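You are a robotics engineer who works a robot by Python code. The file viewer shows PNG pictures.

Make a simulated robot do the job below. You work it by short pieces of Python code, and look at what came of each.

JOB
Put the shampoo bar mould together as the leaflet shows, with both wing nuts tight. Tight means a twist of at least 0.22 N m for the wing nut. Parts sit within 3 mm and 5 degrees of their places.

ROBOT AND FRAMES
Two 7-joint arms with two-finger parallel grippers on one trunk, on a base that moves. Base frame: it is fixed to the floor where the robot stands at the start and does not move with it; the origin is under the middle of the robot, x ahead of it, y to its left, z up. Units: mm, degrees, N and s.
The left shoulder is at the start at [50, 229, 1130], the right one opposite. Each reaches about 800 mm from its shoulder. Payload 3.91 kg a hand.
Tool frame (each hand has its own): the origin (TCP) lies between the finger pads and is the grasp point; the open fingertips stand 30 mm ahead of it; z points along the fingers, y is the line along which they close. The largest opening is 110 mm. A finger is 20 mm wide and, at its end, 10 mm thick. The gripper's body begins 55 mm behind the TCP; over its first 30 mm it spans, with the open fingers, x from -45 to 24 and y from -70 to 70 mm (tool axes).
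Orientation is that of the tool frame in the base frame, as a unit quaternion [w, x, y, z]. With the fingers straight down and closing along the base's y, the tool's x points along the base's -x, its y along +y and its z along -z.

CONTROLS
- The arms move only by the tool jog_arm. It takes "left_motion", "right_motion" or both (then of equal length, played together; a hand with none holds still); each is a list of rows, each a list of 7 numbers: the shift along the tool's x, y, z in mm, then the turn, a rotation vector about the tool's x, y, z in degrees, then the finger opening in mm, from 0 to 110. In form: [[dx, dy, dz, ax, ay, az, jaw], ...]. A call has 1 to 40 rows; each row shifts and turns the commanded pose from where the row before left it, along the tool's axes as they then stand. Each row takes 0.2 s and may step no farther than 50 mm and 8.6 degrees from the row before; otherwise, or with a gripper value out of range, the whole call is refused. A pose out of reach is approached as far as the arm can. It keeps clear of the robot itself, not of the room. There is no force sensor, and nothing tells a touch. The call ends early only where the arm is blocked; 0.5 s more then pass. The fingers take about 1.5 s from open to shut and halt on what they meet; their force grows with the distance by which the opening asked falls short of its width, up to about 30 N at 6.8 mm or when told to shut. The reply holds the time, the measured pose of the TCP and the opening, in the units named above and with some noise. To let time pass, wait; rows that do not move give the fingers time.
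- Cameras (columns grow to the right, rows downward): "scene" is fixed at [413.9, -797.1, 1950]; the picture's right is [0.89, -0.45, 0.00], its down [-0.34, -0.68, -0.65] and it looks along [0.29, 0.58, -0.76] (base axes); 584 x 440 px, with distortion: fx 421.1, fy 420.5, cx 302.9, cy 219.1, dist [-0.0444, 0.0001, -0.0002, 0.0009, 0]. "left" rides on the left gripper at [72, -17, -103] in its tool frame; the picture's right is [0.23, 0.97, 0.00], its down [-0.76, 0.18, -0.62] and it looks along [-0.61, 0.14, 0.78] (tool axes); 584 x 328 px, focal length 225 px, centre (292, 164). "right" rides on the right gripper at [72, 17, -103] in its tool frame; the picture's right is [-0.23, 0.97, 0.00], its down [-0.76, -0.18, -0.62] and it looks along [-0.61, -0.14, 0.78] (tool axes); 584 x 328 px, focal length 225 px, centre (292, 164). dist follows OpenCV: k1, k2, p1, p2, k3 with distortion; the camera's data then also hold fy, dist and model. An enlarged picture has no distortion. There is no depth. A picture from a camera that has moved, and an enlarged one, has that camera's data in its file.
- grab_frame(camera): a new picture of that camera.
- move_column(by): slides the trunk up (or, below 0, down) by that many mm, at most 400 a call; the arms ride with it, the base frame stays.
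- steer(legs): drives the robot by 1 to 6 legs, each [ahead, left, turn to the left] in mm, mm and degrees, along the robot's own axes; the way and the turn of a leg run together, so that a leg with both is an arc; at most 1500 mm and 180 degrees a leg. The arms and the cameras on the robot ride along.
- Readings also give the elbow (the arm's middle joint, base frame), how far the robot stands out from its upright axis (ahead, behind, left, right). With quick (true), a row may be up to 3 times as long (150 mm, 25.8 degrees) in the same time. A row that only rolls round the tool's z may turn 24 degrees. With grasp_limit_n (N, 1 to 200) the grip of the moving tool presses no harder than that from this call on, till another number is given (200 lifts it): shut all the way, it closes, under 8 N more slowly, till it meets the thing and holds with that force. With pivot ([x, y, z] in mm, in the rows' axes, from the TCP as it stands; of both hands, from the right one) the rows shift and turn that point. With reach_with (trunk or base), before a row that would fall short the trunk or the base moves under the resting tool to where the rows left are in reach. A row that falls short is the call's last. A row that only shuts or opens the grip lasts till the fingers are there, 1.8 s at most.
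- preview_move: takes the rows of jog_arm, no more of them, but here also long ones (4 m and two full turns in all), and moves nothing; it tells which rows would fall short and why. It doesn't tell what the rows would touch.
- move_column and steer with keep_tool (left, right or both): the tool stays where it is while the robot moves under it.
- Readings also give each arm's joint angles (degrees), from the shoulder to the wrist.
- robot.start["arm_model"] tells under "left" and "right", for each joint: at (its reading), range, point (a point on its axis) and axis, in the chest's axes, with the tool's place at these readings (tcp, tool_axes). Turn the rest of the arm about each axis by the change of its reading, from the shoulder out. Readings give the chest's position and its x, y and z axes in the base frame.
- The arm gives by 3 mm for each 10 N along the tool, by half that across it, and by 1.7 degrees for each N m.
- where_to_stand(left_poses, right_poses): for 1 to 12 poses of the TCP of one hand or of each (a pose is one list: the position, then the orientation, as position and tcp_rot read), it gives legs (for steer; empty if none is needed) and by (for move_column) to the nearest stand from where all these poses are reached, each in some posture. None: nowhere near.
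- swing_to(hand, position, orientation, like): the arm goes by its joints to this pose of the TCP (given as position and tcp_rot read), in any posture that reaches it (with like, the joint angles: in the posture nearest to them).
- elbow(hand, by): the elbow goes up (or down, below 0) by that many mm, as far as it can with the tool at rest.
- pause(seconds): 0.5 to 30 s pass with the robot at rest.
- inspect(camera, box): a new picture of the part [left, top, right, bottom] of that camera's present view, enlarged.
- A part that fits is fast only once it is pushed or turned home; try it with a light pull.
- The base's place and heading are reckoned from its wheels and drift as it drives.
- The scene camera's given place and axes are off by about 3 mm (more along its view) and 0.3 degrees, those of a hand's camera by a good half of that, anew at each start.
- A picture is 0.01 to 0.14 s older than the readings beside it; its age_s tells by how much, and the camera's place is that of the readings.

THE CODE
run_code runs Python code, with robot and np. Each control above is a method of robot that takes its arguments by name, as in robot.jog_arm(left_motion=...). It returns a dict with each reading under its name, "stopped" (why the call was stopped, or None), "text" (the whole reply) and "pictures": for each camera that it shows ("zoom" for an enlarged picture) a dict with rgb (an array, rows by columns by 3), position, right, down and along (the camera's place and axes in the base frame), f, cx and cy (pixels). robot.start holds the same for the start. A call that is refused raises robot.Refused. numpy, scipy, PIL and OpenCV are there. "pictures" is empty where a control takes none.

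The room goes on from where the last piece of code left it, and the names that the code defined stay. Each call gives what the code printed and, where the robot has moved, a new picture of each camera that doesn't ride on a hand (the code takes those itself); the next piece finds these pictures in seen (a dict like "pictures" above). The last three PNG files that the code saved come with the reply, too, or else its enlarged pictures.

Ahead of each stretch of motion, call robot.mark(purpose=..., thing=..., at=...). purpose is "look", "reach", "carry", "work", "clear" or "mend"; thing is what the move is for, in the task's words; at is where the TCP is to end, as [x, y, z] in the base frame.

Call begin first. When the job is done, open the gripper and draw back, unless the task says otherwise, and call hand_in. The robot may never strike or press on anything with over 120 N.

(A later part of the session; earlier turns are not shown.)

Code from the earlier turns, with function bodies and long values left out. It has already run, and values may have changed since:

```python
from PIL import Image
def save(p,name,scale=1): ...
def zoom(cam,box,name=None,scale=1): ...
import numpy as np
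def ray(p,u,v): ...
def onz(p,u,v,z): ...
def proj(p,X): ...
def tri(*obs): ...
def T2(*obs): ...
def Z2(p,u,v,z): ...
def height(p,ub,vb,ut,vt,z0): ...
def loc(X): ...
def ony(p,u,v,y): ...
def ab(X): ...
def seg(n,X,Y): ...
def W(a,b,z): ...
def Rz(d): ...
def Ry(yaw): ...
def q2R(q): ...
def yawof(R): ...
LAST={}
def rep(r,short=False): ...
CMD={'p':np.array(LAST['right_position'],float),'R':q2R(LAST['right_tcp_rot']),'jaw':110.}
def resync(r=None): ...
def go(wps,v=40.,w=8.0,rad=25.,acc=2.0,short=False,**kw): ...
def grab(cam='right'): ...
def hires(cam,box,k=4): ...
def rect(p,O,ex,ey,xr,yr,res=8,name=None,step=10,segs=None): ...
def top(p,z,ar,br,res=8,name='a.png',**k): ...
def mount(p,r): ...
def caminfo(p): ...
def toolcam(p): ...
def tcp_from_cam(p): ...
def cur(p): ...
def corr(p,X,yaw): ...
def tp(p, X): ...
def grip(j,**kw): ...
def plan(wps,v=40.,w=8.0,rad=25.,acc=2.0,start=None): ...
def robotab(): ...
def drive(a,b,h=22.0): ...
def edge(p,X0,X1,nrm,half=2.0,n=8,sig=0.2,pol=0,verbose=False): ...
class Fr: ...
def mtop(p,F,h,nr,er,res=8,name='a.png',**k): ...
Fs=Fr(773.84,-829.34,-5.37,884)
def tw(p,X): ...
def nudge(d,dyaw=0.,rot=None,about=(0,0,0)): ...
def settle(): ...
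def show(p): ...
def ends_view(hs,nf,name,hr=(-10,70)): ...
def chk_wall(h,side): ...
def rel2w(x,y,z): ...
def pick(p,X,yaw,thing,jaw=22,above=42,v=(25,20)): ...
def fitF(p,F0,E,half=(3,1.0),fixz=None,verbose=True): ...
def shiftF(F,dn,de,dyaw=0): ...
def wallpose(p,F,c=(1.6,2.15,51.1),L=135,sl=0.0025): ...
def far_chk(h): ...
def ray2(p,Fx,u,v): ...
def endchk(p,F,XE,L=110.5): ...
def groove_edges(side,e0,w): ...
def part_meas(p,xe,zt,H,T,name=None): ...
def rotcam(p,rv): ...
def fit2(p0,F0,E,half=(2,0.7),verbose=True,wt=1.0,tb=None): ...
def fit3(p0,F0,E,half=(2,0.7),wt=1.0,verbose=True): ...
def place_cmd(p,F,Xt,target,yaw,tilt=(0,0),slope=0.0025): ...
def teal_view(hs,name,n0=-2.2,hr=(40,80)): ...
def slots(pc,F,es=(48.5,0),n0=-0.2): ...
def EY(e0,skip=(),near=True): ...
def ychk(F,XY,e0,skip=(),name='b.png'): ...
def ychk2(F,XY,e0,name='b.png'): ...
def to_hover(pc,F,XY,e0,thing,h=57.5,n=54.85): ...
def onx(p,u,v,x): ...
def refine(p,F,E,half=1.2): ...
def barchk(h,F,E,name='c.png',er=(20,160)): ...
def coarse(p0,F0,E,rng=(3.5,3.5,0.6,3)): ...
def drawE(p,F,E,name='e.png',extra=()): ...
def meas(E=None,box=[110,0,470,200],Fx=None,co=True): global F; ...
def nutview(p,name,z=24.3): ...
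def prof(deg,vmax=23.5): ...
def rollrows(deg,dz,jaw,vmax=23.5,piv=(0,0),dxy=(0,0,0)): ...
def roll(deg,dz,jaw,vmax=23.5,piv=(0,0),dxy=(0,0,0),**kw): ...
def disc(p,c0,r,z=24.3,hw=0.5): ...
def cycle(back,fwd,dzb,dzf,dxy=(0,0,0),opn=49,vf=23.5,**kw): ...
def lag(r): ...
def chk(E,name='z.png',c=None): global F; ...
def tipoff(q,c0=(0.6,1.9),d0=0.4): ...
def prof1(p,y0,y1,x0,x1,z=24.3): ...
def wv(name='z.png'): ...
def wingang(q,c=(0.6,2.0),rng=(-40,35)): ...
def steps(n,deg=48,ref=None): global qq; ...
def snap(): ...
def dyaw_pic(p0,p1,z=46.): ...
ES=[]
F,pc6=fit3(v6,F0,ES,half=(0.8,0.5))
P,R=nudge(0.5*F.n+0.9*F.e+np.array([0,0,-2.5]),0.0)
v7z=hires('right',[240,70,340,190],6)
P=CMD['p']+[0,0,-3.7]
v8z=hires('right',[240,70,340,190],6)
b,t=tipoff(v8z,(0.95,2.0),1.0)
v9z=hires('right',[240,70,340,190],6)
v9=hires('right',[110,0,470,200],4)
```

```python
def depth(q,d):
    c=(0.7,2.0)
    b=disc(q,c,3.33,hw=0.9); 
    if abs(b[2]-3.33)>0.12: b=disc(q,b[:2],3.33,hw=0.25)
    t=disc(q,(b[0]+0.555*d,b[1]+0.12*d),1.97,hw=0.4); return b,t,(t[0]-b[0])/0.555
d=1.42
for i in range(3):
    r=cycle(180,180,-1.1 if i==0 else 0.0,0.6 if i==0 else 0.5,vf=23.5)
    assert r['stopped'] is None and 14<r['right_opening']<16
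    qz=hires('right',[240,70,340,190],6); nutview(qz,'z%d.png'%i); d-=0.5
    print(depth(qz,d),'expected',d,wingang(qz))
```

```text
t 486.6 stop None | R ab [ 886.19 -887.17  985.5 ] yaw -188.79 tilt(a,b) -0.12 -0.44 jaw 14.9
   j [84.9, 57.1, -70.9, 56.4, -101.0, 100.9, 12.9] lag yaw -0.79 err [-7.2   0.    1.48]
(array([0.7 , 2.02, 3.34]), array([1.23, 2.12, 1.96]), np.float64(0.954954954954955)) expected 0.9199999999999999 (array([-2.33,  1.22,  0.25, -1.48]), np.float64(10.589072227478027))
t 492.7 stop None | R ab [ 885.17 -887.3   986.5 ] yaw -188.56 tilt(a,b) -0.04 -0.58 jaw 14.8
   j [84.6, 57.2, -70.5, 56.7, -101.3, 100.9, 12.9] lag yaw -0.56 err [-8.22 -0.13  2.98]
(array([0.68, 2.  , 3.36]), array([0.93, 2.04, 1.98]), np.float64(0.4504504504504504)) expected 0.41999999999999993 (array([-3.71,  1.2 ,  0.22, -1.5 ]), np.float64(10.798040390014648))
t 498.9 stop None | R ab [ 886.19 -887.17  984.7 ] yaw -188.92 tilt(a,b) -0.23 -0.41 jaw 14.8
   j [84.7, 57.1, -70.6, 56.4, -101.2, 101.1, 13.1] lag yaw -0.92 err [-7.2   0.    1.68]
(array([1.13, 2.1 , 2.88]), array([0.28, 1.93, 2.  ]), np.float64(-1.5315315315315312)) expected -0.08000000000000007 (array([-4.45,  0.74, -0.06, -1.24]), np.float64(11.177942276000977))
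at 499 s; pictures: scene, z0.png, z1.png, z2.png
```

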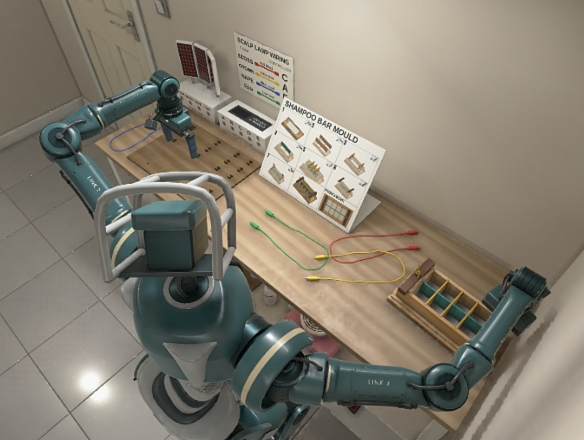

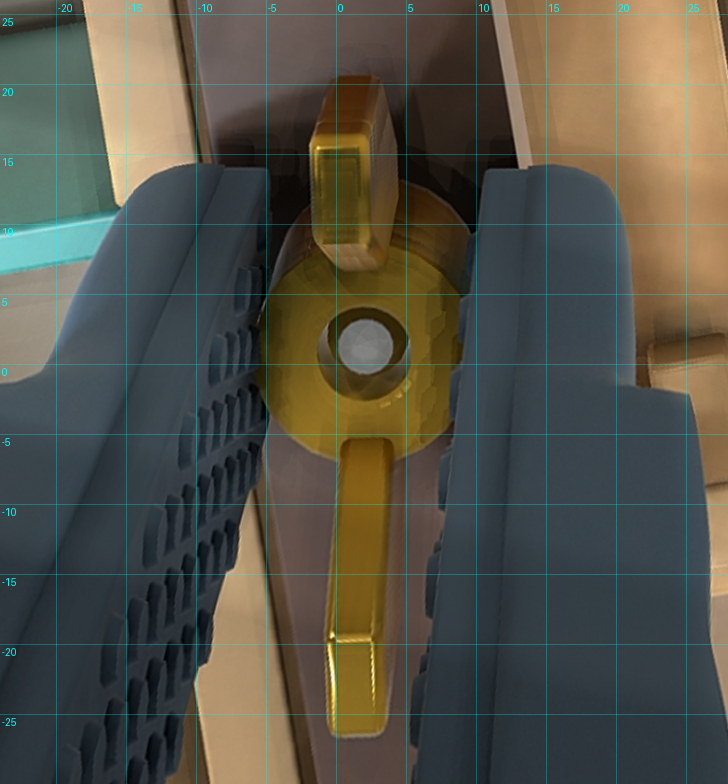

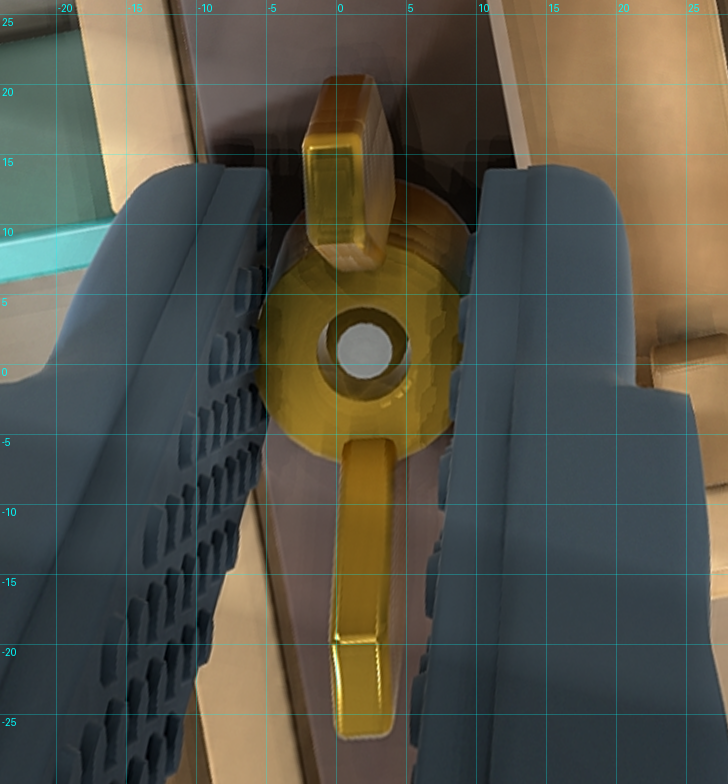

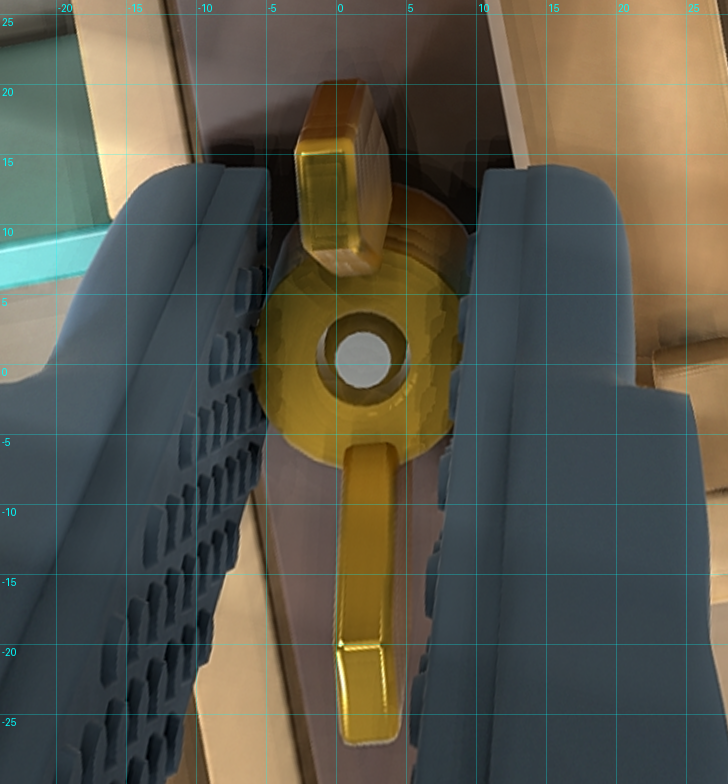

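```python
def depth(q,d):
    best=None
    for x0 in (-0.3,0.1,0.5,0.9,1.3,1.7):
        b=disc(q,(x0,1.95),3.33,hw=0.3)
        if best is None or abs(b[2]-3.35)<abs(best[2]-3.35): best=b
    b=best; t=disc(q,(b[0]+0.555*d,b[1]+0.12*d),1.97,hw=0.5); return b,t,(t[0]-b[0])/0.555
print(depth(qz,d))
for i in range(3):
    r=cycle(180,180,0.0,0.5,vf=23.5)
    assert r['stopped'] is None and 14<r['right_opening']<16
    qz=hires('right',[240,70,340,190],6); nutview(qz,'z%d.png'%i); d-=0.5
    x,_=wingang(qz); print(depth(qz,d),'expected',d,x)
    if x[0]<-13: break
```

```text
(array([0.33, 1.94, 3.38]), array([0.28, 1.93, 2.  ]), np.float64(-0.09009009009009006))
t 504.7 stop None | R ab [ 885.72 -888.06  984.2 ] yaw -188.79 tilt(a,b) -0.04 -0.58 jaw 14.8
   j [85.1, 57.4, -72.0, 56.9, -100.4, 100.3, 13.2] lag yaw -0.79 err [-7.67 -0.89  1.68]
(array([0.18, 1.9 , 3.39]), array([-0.18,  1.82,  2.01]), np.float64(-0.6486486486486486)) expected -0.5800000000000001 [-6.53  0.73 -0.09 -1.5 ]
t 510.7 stop None | R ab [ 885.5 -887.   983.1] yaw -188.79 tilt(a,b) 0.24 -0.42 jaw 13.9
   j [84.9, 57.5, -71.6, 57.0, -100.6, 100.3, 13.2] lag yaw -0.79 err [-7.89  0.17  1.08]
Traceback (most recent call last):
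  File "code169", line 11, in <module>
    assert r['stopped'] is None and 14<r['right_opening']<16
           ^^^^^^^^^^^^^^^^^^^^^^^^^^^^^^^^^^^^^^^^^^^^^^^^^
AssertionError
at 511 s; pictures: scene, z0.png
```

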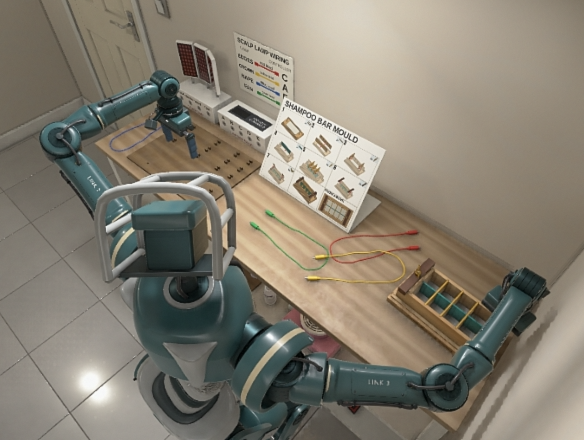

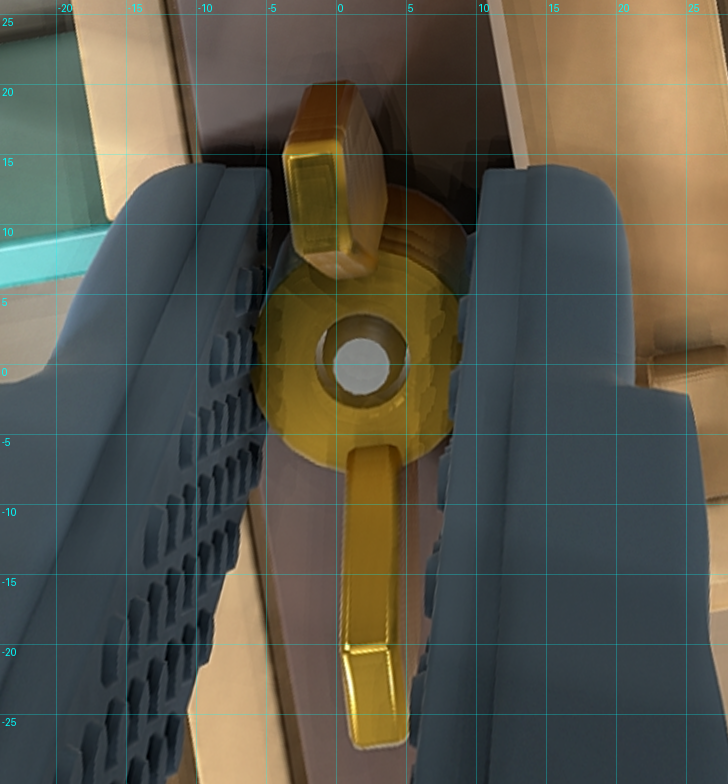

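```python
qz=hires('right',[240,70,340,190],6); nutview(qz,'z0.png'); d-=0.5
x,_=wingang(qz); print(depth(qz,d),'expected',d,x)
p=hires('right',[110,0,470,200],4)
EQ=[((52.3,-44,55),(52.3,-12,55),(1,0,0),0),((52.3,-90,55),(52.3,-53,55),(1,0,0),0)]+groove_edges(1,-48.5,5)+[groove_edges(1,-99,9)[1]]+[((-2.0,-44,54.7),(-2.0,-10,54.7),(1,0,0),0),((-2.0,-84,54.7),(-2.0,-54,54.7),(1,0,0),0)]
F0=coarse(p,F,EQ,rng=(6,6,0.8,3)); FQ,pc=fit3(p,F0,EQ,half=(1.2,0.6)); drawE(pc,FQ,EQ); print('G',FQ.loc(cur(pc)[0]))
```

```text
(array([-0.15,  1.85,  3.39]), array([-0.76,  1.72,  2.02]), np.float64(-1.099099099099099)) expected -1.08 [-20.07  -1.25  -0.02   0.89]
Fr(886.48,-770.27,0.009,883.02) tilt [-0.25 -0.36] res rms 0.04 worst [(3, 0.68), (0, 0.06), (6, 0.05)]
G [   0.71 -119.76  102.  ]
at 511 s; pictures: z0.png, e.png
```

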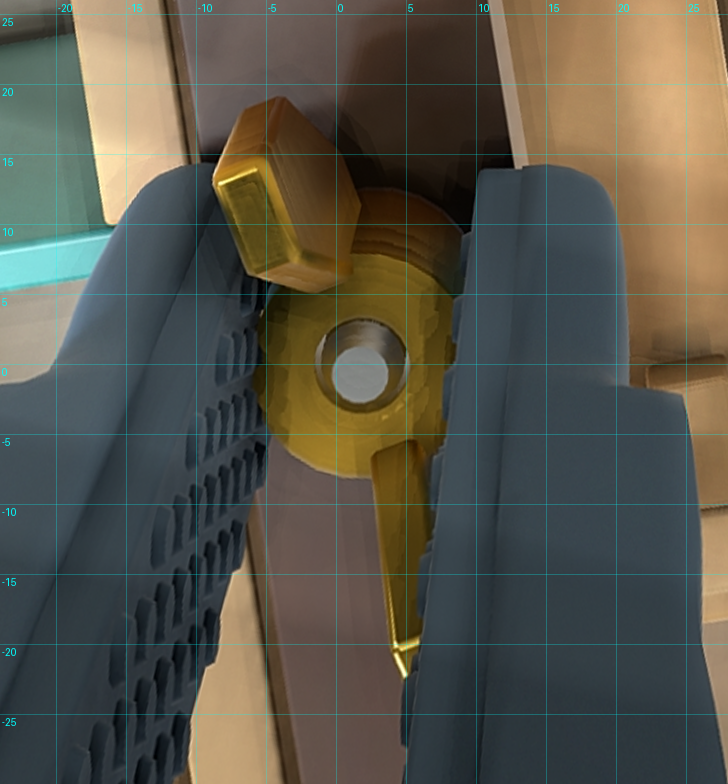

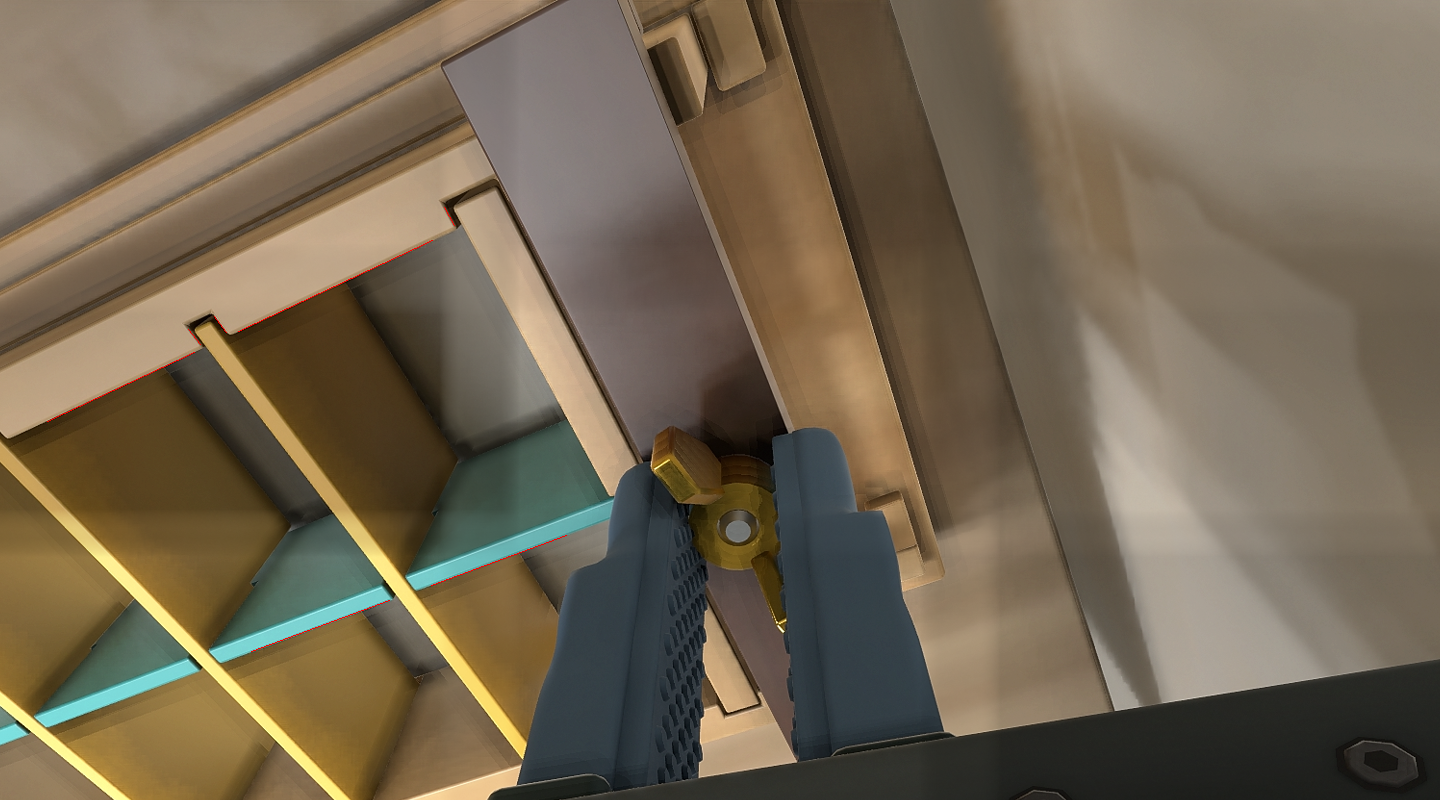

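```python
for i in range(2):
    r=cycle(180,180 if i==0 else 130,0.0,0.5 if i==0 else 0.35,vf=23.5 if i==0 else 18,**({} if i==0 else dict(grasp_limit_n=18)))
    assert r['stopped'] is None and 13.3<r['right_opening']<16
    qz=hires('right',[240,70,340,190],6); nutview(qz,'z%d.png'%i); d-=0.5 if i==0 else 0.36
    x,_=wingang(qz); print(depth(qz,d),'expected',d,x)
    if x[0]<-25 or lag(r)>-0.3: break
```

```text
t 516.7 stop None | R ab [ 886.   -887.64  982.1 ] yaw -188.90 tilt(a,b) -0.26 -0.52 jaw 13.9
   j [84.6, 57.3, -71.2, 56.7, -100.9, 100.6, 13.2] lag yaw -0.90 err [-7.39 -0.46  0.58]
(array([0.1 , 1.84, 3.39]), array([-0.8 ,  1.66,  2.03]), np.float64(-1.6216216216216215)) expected -1.58 [-21.58  -0.93   0.01   0.82]
   j [84.6, 57.3, -71.2, 56.7, -100.9, 100.6, 13.2] lag yaw -0.90 err [-7.39 -0.46  0.58]
t 522.1 stop None | R ab [ 888.1  -888.05  982.1 ] yaw -138.66 tilt(a,b) 0.23 -0.66 jaw 14.0
   j [84.9, 57.4, -71.8, 56.9, -100.6, 99.8, -36.9] lag yaw -0.66 err [-5.29 -0.88  0.93]
(array([-0.54,  1.72,  3.34]), array([-2.48,  1.68,  2.03]), np.float64(-3.495495495495495)) expected -1.94 [-23.35  -1.19   0.25  -1.26]
   j [84.9, 57.4, -71.8, 56.9, -100.6, 99.8, -36.9] lag yaw -0.66 err [-5.29 -0.88  0.93]
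at 522 s; pictures: scene, z0.png, z1.png
```

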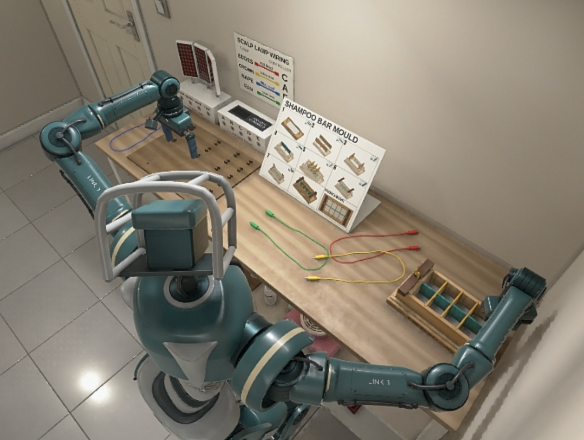

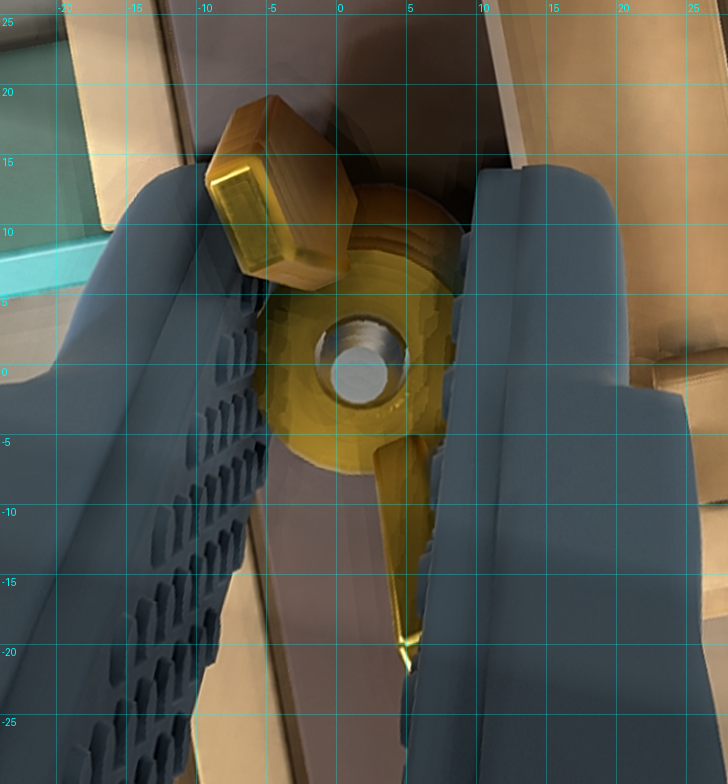

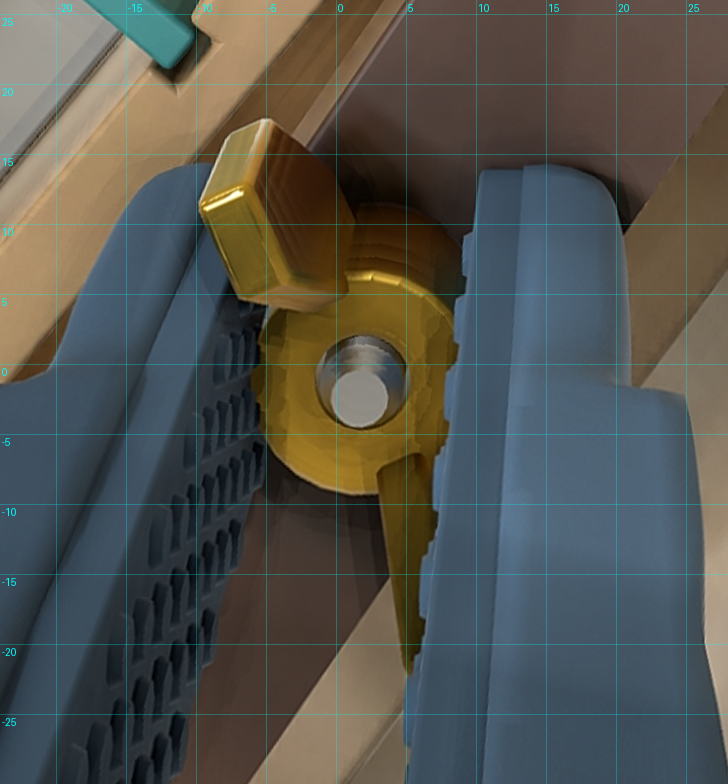

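```python
r=roll(50,0.14,0,vmax=14)
qq=wv('z0.png'); x,_=wingang(qq,rng=(-45,0)); print(x)
if x[0]>-27 and lag(r)<-0.4:
    r=cycle(180,45,0.0,0.12,vf=10)
    r=settle(); lag(r); print(r['right_opening'])
    qq=wv('z1.png'); x,_=wingang(qq,rng=(-45,0)); print(x)
```

```text
t 523.6 stop None | R ab [ 886.2  -888.47  981.3 ] yaw -188.78 tilt(a,b) 0.54 -0.62 jaw 14.0
   j [86.1, 57.8, -73.7, 57.2, -99.7, 99.3, 13.3] lag yaw -0.78 err [-7.19 -1.3   0.27]
[-23.23  -1.5    0.28  -0.19]
   j [86.1, 57.8, -73.7, 57.2, -99.7, 99.3, 13.3] lag yaw -0.78 err [-7.19 -1.3   0.27]
t 529.6 stop None | R ab [ 886.69 -888.34  981.8 ] yaw -53.46 tilt(a,b) 0.01 -0.73 jaw 14.3
   j [86.8, 57.5, -75.0, 56.7, -99.0, 99.3, -122.0] lag yaw -0.46 err [-6.7  -1.17  0.89]
   j [86.8, 57.5, -75.0, 56.7, -99.0, 99.3, -122.0] lag yaw -0.57 err [-6.7  -1.17  0.89]
14.3
[-25.07  -1.5   -0.34   0.72]
at 530 s; pictures: scene, z0.png, z1.png
```

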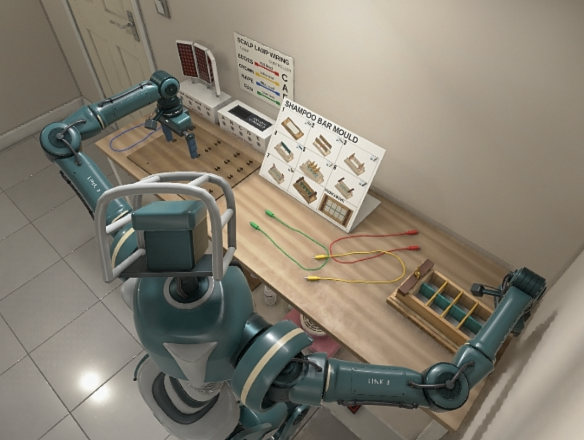

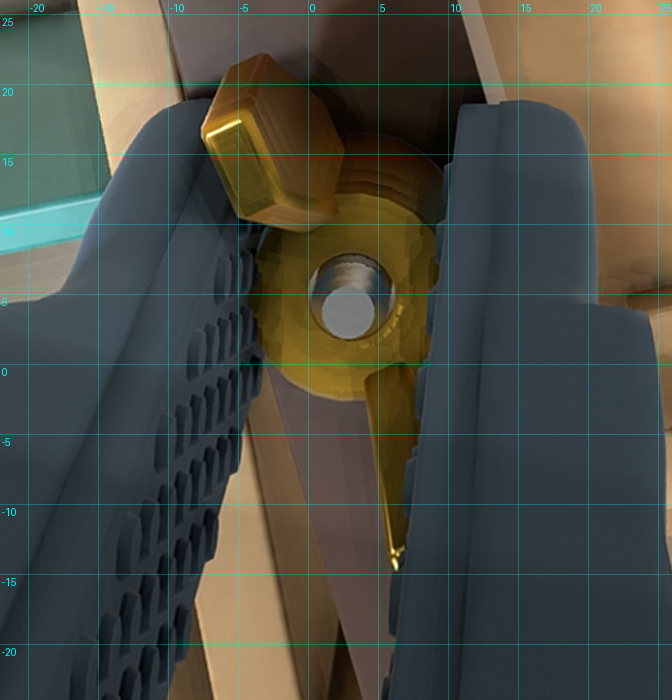

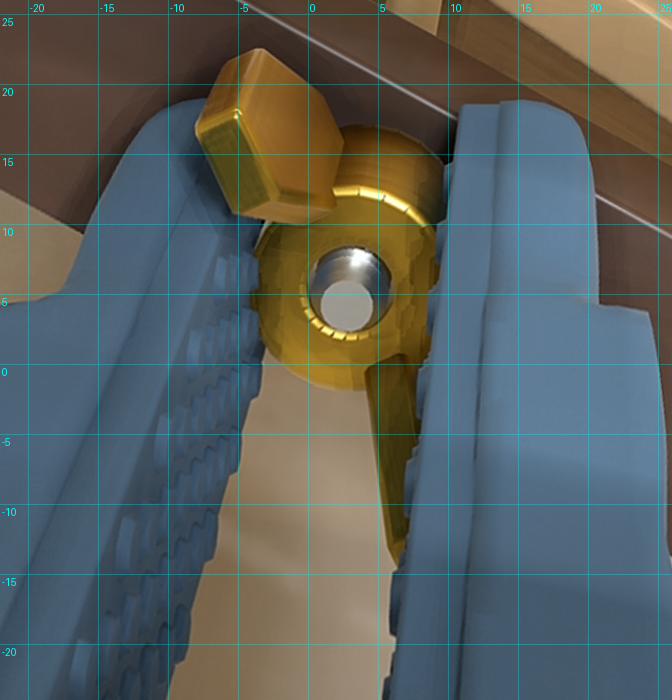

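```python
for i,dg in enumerate((25,14,8)):
    r=roll(dg,0.05,0,vmax=6)
    r=settle(); l=lag(r); print(r['right_opening'])
    qq=wv('z%d.png'%i); x,_=wingang(qq,rng=(-45,0)); print(x)
    if r['right_opening']>=15.0 or l>0.05 or x[0]<-29.3: break
pa=snap()
```

```text
t 531.5 stop None | R ab [ 886.8 -888.6  981.8] yaw -77.95 tilt(a,b) -0.13 -0.56 jaw 14.5
   j [88.2, 57.6, -77.3, 56.5, -97.6, 98.9, -97.6] lag yaw 0.05 err [-6.59 -1.43  0.94]
   j [88.2, 57.6, -77.2, 56.5, -97.6, 98.9, -97.4] lag yaw -0.31 err [-6.59 -1.43  0.94]
14.5
[-28.39  -0.36   0.01  -0.87]
t 533.2 stop None | R ab [ 886.8 -888.6  981.8] yaw -92.05 tilt(a,b) 0.06 -0.51 jaw 15.1
   j [87.9, 57.7, -76.7, 56.6, -97.8, 98.9, -83.6] lag yaw -0.05 err [-6.59 -1.43  0.99]
   j [87.8, 57.7, -76.6, 56.6, -97.8, 98.9, -83.4] lag yaw -0.21 err [-6.59 -1.43  0.89]
15.2
[-29.79  -0.83  -0.08   0.04]
at 534 s; pictures: scene, z0.png, z1.png
```

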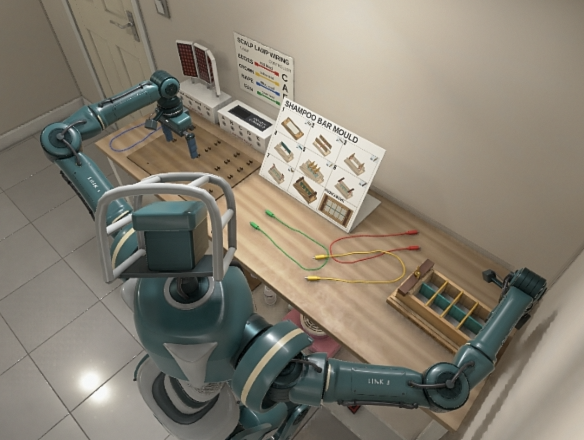

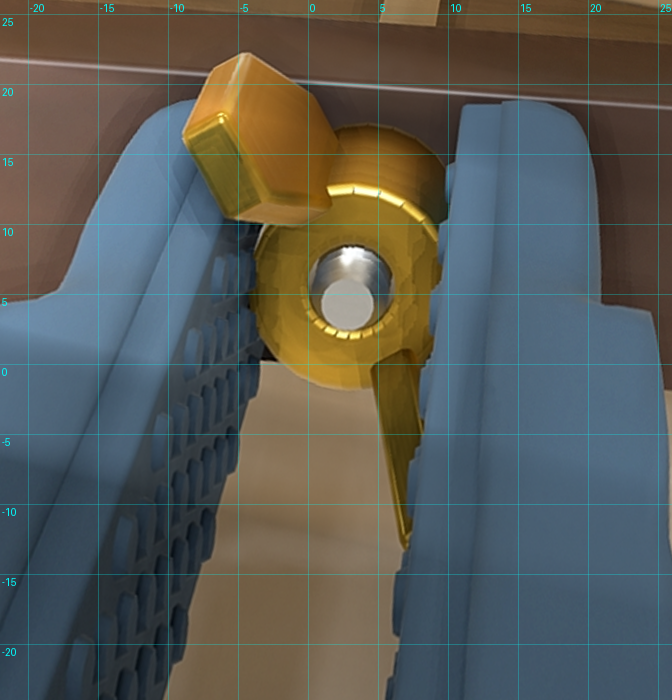

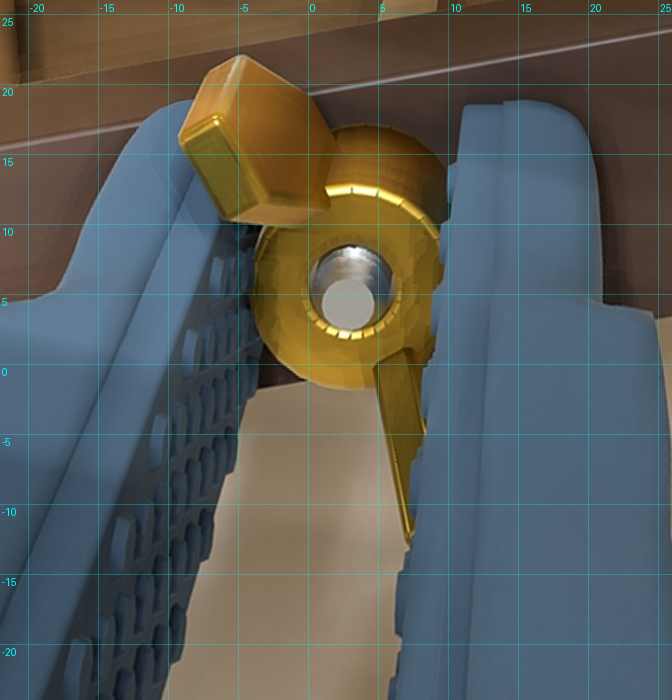

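```python
l0=lag(LAST)
robot.mark(purpose='clear',thing='second wing nut',at=(CMD['p']+[0,0,45]).tolist())
r=grip(40); r=settle(); l1=lag(r)
pb=snap(); print('release',dyaw_pic(pa,pb),l0-l1)
qq=wv('z.png'); print(wingang(qq,rng=(-45,0)))
```

```text
j [87.8, 57.7, -76.6, 56.6, -97.8, 98.9, -83.4] lag yaw -0.21 err [-6.59 -1.43  0.89]
t 534.2 stop None | R ab [ 886.67 -888.66  981.7 ] yaw -92.78 tilt(a,b) -0.01 -0.41 jaw 40.1
   j [87.8, 57.7, -76.6, 56.6, -97.8, 98.9, -82.9] lag yaw -0.88 err [-6.63 -1.52  0.89]
release (np.float32(0.5449183), 0.9870216274751981) 0.6656208819936467
(array([-30.13,  -0.34,   0.05,  -0.75]), np.float64(10.748181343078613))
at 535 s; pictures: scene, z.png
```

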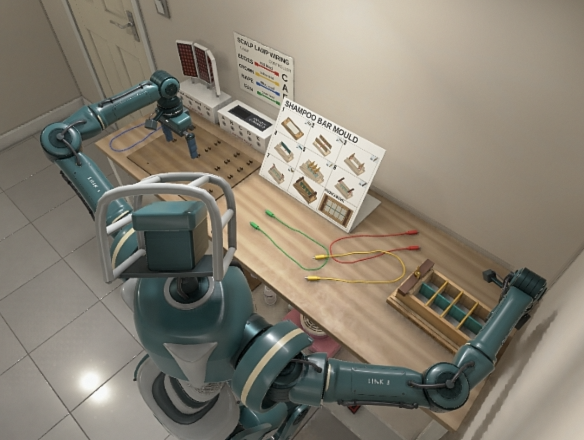

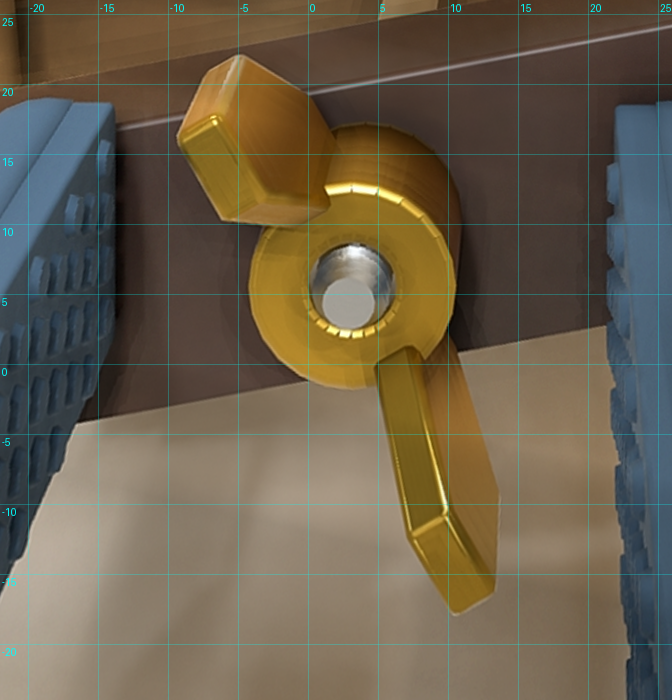

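```python
pf=hires('right',[110,0,470,200],4); Image.fromarray(pf['rgb']).save('z.png')
ra=robotab()[0]
Pend=W(ra[0]+410,ra[1]-10,1090)
robot.mark(purpose='clear',thing='shampoo bar mould',at=Pend.tolist())
r=go([(CMD['p']+[0,0,60],None,40),(Pend,None,60)],v=[22,42],rad=35,grasp_limit_n=200)
settle()
zn=hires('scene',[380,245,520,385],6); Image.fromarray(zn['rgb']).save('e.png')
mtop(zn,Fs,55,(-90,110),(-170,170),4,'a.png')
```

```text
t 538.6 stop None | R ab [ 710.59 -449.42 1084.9 ] yaw -92.78 tilt(a,b) 0.12 -0.61 jaw 60.2
   joints [105.7  24.4 -82.3 101.  -73.1 101.6  -1.7] elbow [ 674.16 -736.58 1211.6 ] robot [ 304.26 -441.53] 6.2 chest z 1131.9 out [462.0, 295.0, 542.0, 397.0]
   cmd [ 714.26 -451.53 1090.  ] err [-3.67  2.11 -5.1 ]
at 539 s; pictures: scene, z.png, e.png, a.png
```

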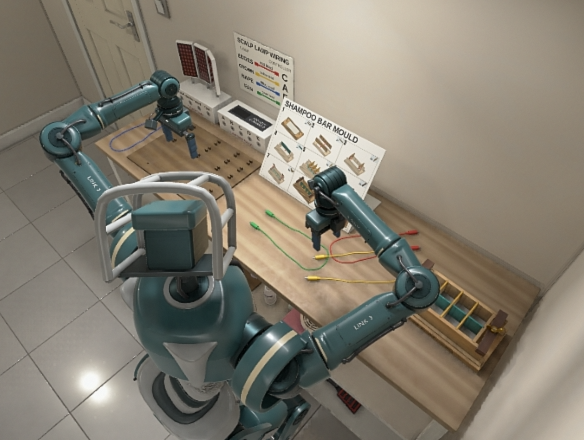

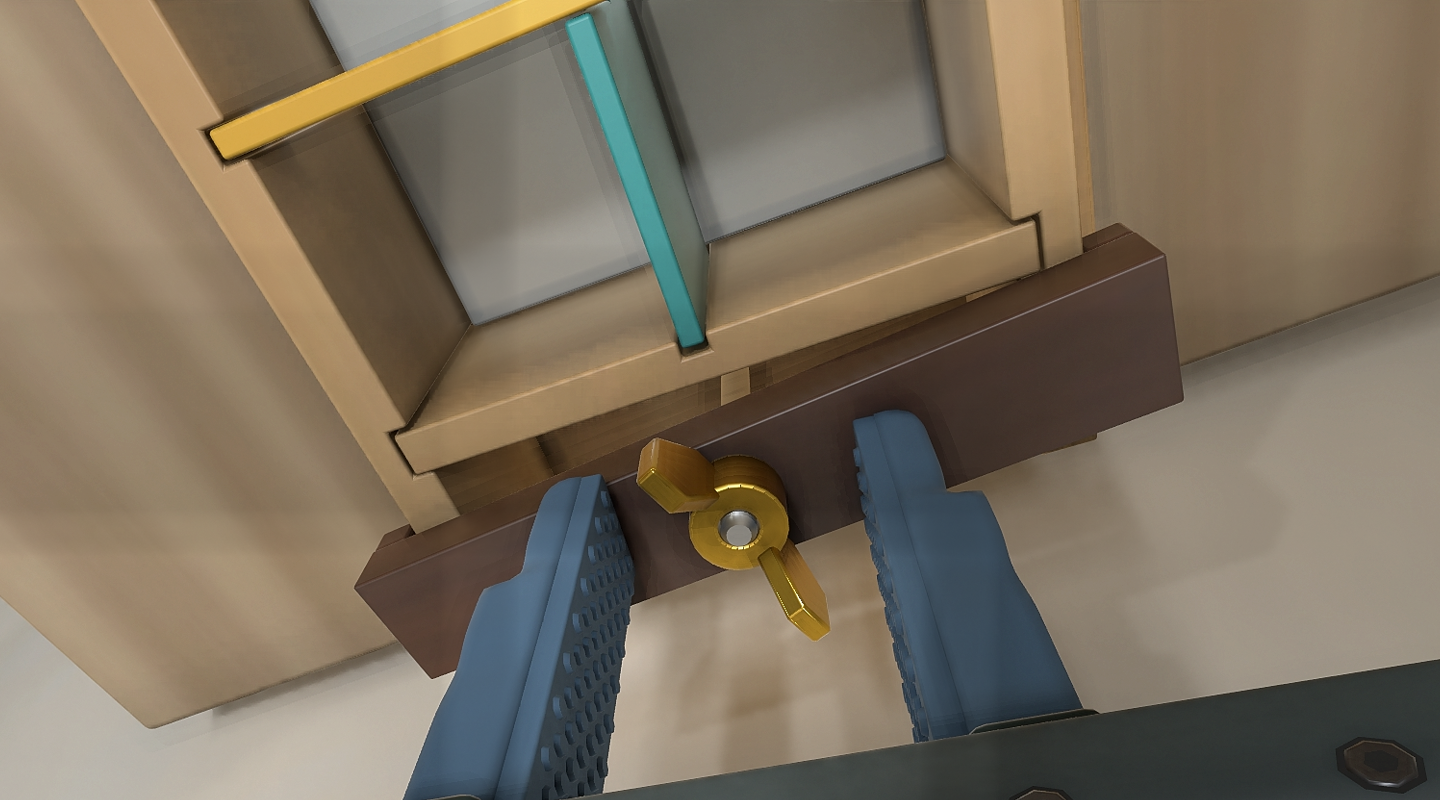

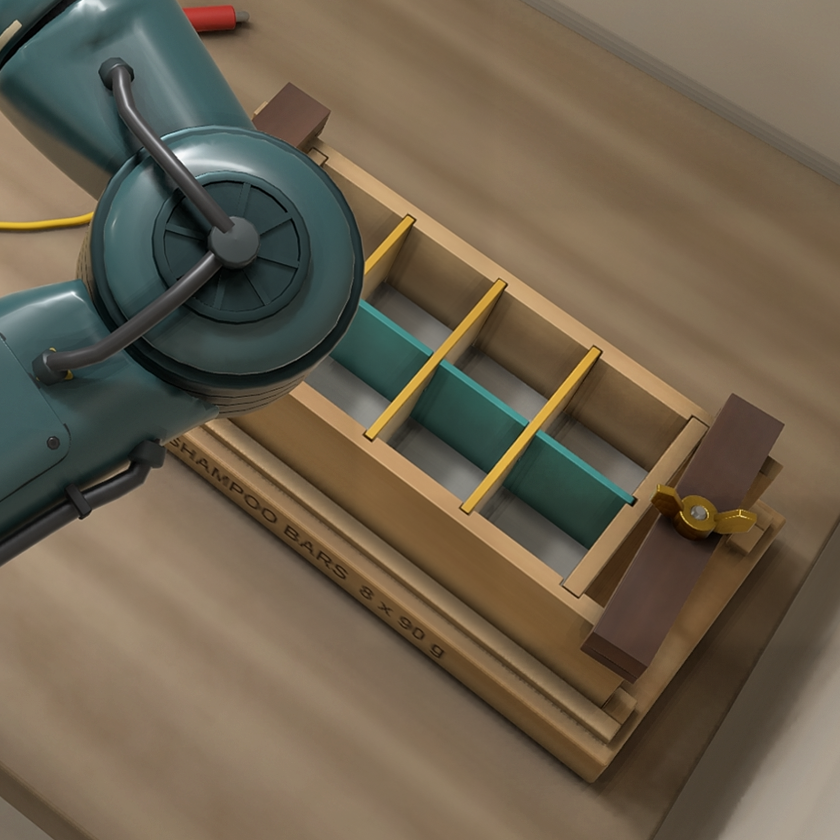

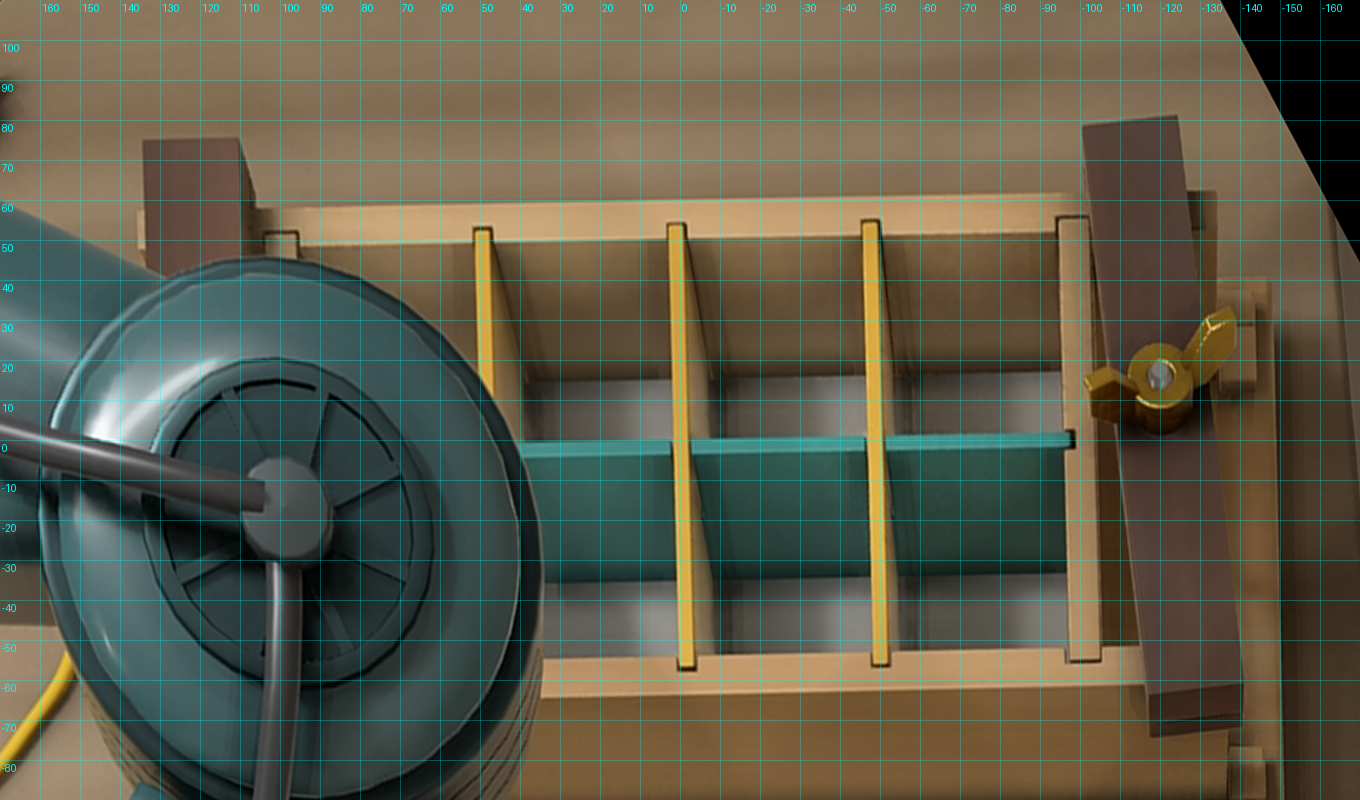

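```python
EP=[((52.3,-90,55),(52.3,-66,55),(1,0,0),0),((62.1,-100,55),(62.1,-68,55),(1,0,0),0),((-52.3,-90,55),(-52.3,-54,55),(1,0,0),0),((-62.1,-100,55),(-62.1,-40,55),(1,0,0),0)]+groove_edges(-1,-48.5,5)+groove_edges(-1,-99,9)+[groove_edges(1,-99,9)[1]]
best=None
F0=coarse(pf,Fr(882,-768,2.0,881.5),EP,rng=(6,6,1.5,3)); FP,pcp=fit3(pf,F0,EP,half=(1.2,0.6)); drawE(pcp,FP,EP)
print('G',FP.loc(cur(pcp)[0]),'relyaw',yawof(cur(pcp)[1])-FP.yaw)
mtop(pcp,FP,66.5,(-80,80),(-150,-60),6,'a.png')
I=Image.new('RGB',(1500,900))
for i,(q,Fq) in enumerate(((v9,F),(p,F),(qz,F))):
    I.paste(Image.fromarray(mtop(q,Fq,66.5,(-75,75),(-160,-77),6,None)),(500*i,0))
I.save('z.png')
```

```text
Fr(882.25,-769.36,2.395,881.00) tilt [ 0.35 -0.21] res rms 0.11 worst [(4, 0.49), (4, 0.47), (1, -0.18)]
G [   1.08 -118.35  101.46] relyaw -95.1148888973426
at 539 s; pictures: e.png, a.png, z.png
```

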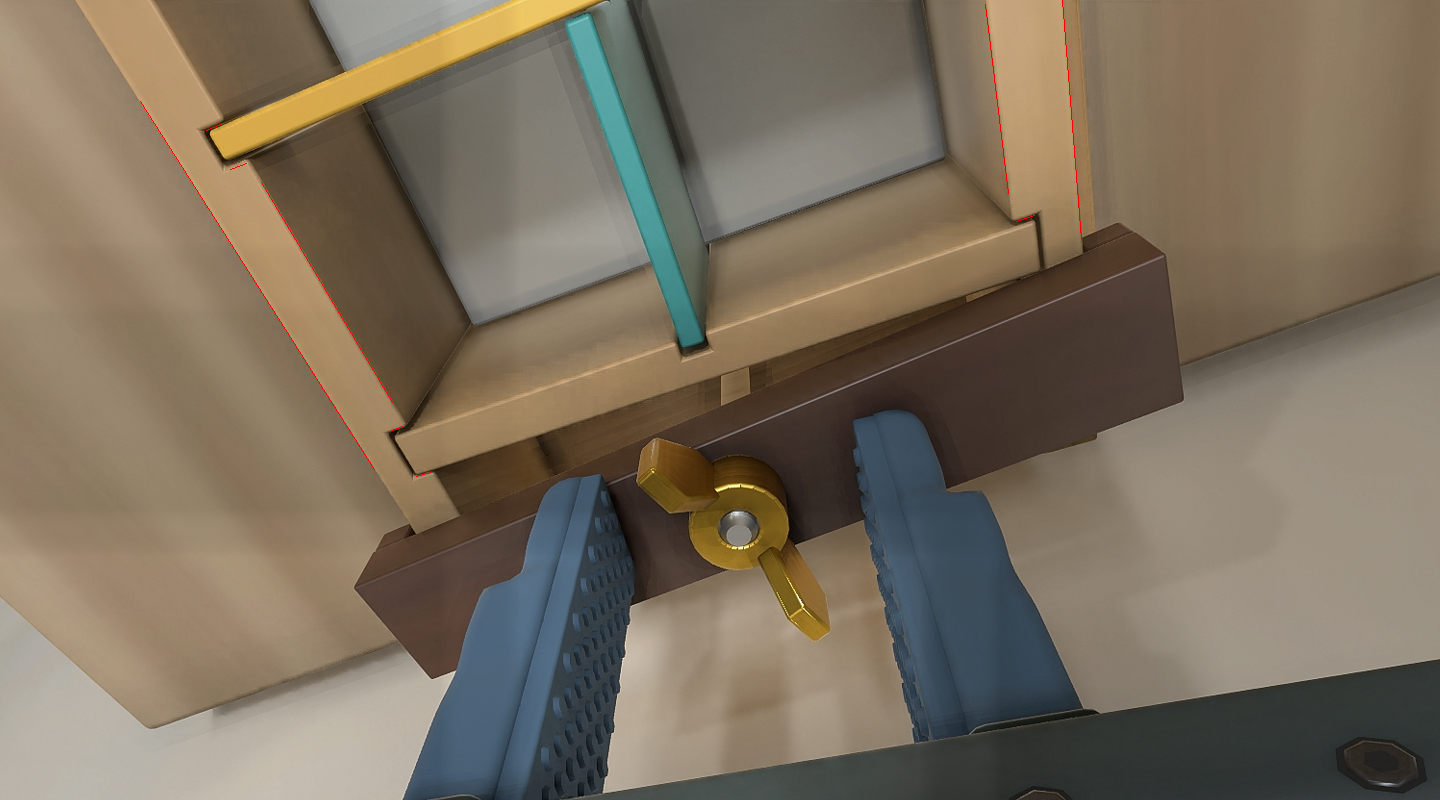

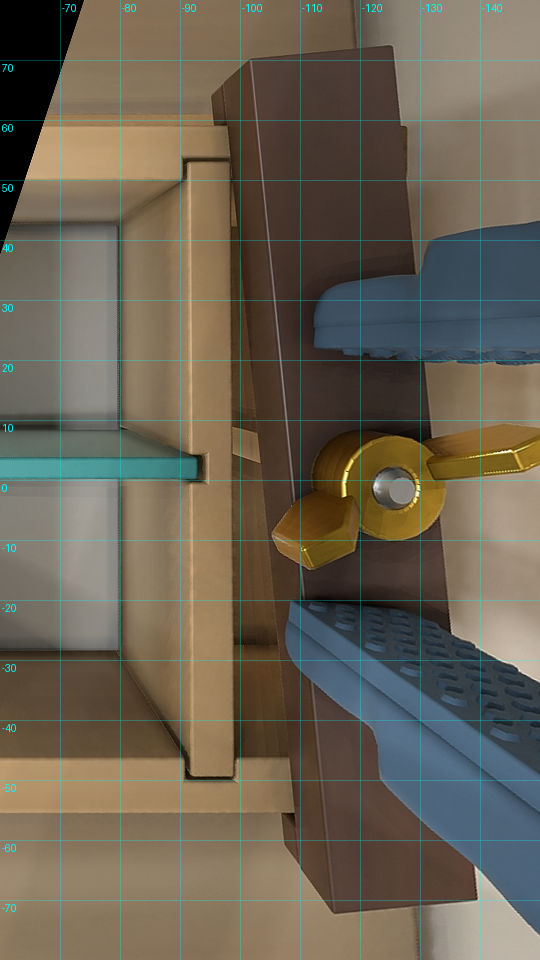

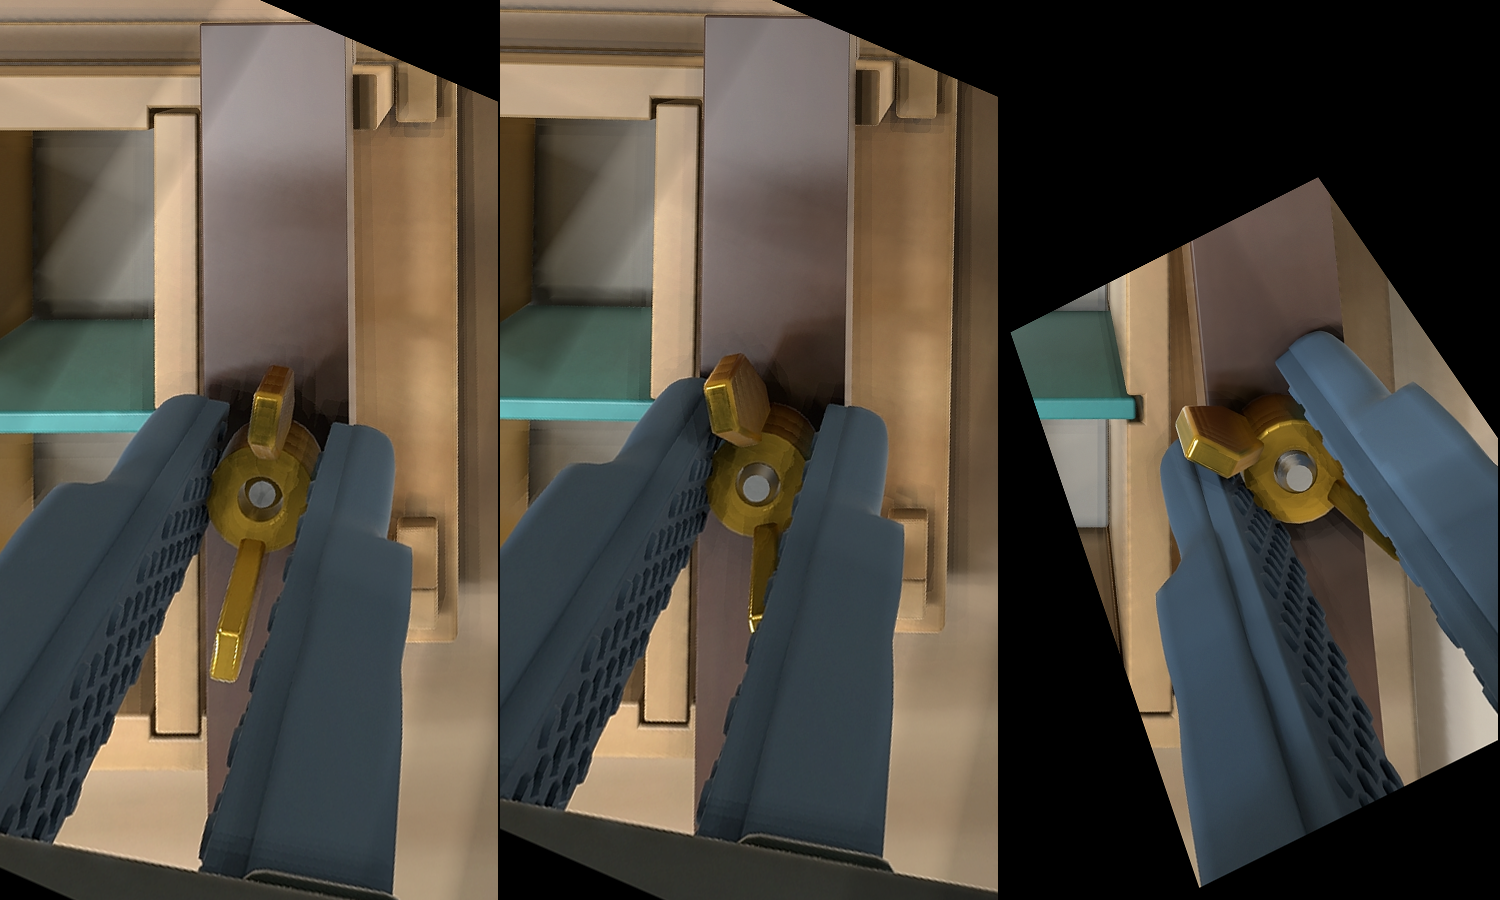

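```python
PN=W(893.39,-887.17,986.5)
robot.mark(purpose='mend',thing='second wing nut',at=PN.tolist())
r=go([(PN+W(-30,60,55),-145,52),(PN+[0,0,24],-151.8,52)],v=[40,22],rad=40)
settle()
m_1=hires('right',[110,0,470,200],4); Image.fromarray(m_1['rgb']).save('e.png'); show(m_1)
EQ2=[((52.3,-44,55),(52.3,-12,55),(1,0,0),0),((52.3,-90,55),(52.3,-53,55),(1,0,0),0)]+groove_edges(1,-48.5,5)+[groove_edges(1,-99,9)[1]]+[((-52.3,-88,55),(-52.3,-56,55),(1,0,0),0),((-52.3,-44,55),(-52.3,-12,55),(1,0,0),0),((-62.3,-70,55),(-62.3,-12,55),(1,0,0),0)]
mtop(m_1,FP,55,(-80,80),(-150,10),6,'a.png')
```

```text
t 542.6 stop None | R ab [ 885.87 -888.77 1011.6 ] yaw -152.71 tilt(a,b) 0.13 -0.34 jaw 52.1
   joints [ 97.8  57.6 -89.5  55.7 -91.   98.3 -23. ] elbow [ 588.12 -888.94 1157.8 ] robot [ 304.26 -441.53] 6.2 chest z 1134.6 out [626.0, 295.0, 542.0, 572.0]
   cmd [ 893.39 -887.17 1010.5 ] err [-7.52 -1.6   1.1 ]
cam G [ 888.12 -889.39 1011.73] yaw -152.57 tilt a 0.09 b -0.39 minus cmd [-5.27 -2.22  1.23]
at 543 s; pictures: scene, e.png, a.png
```

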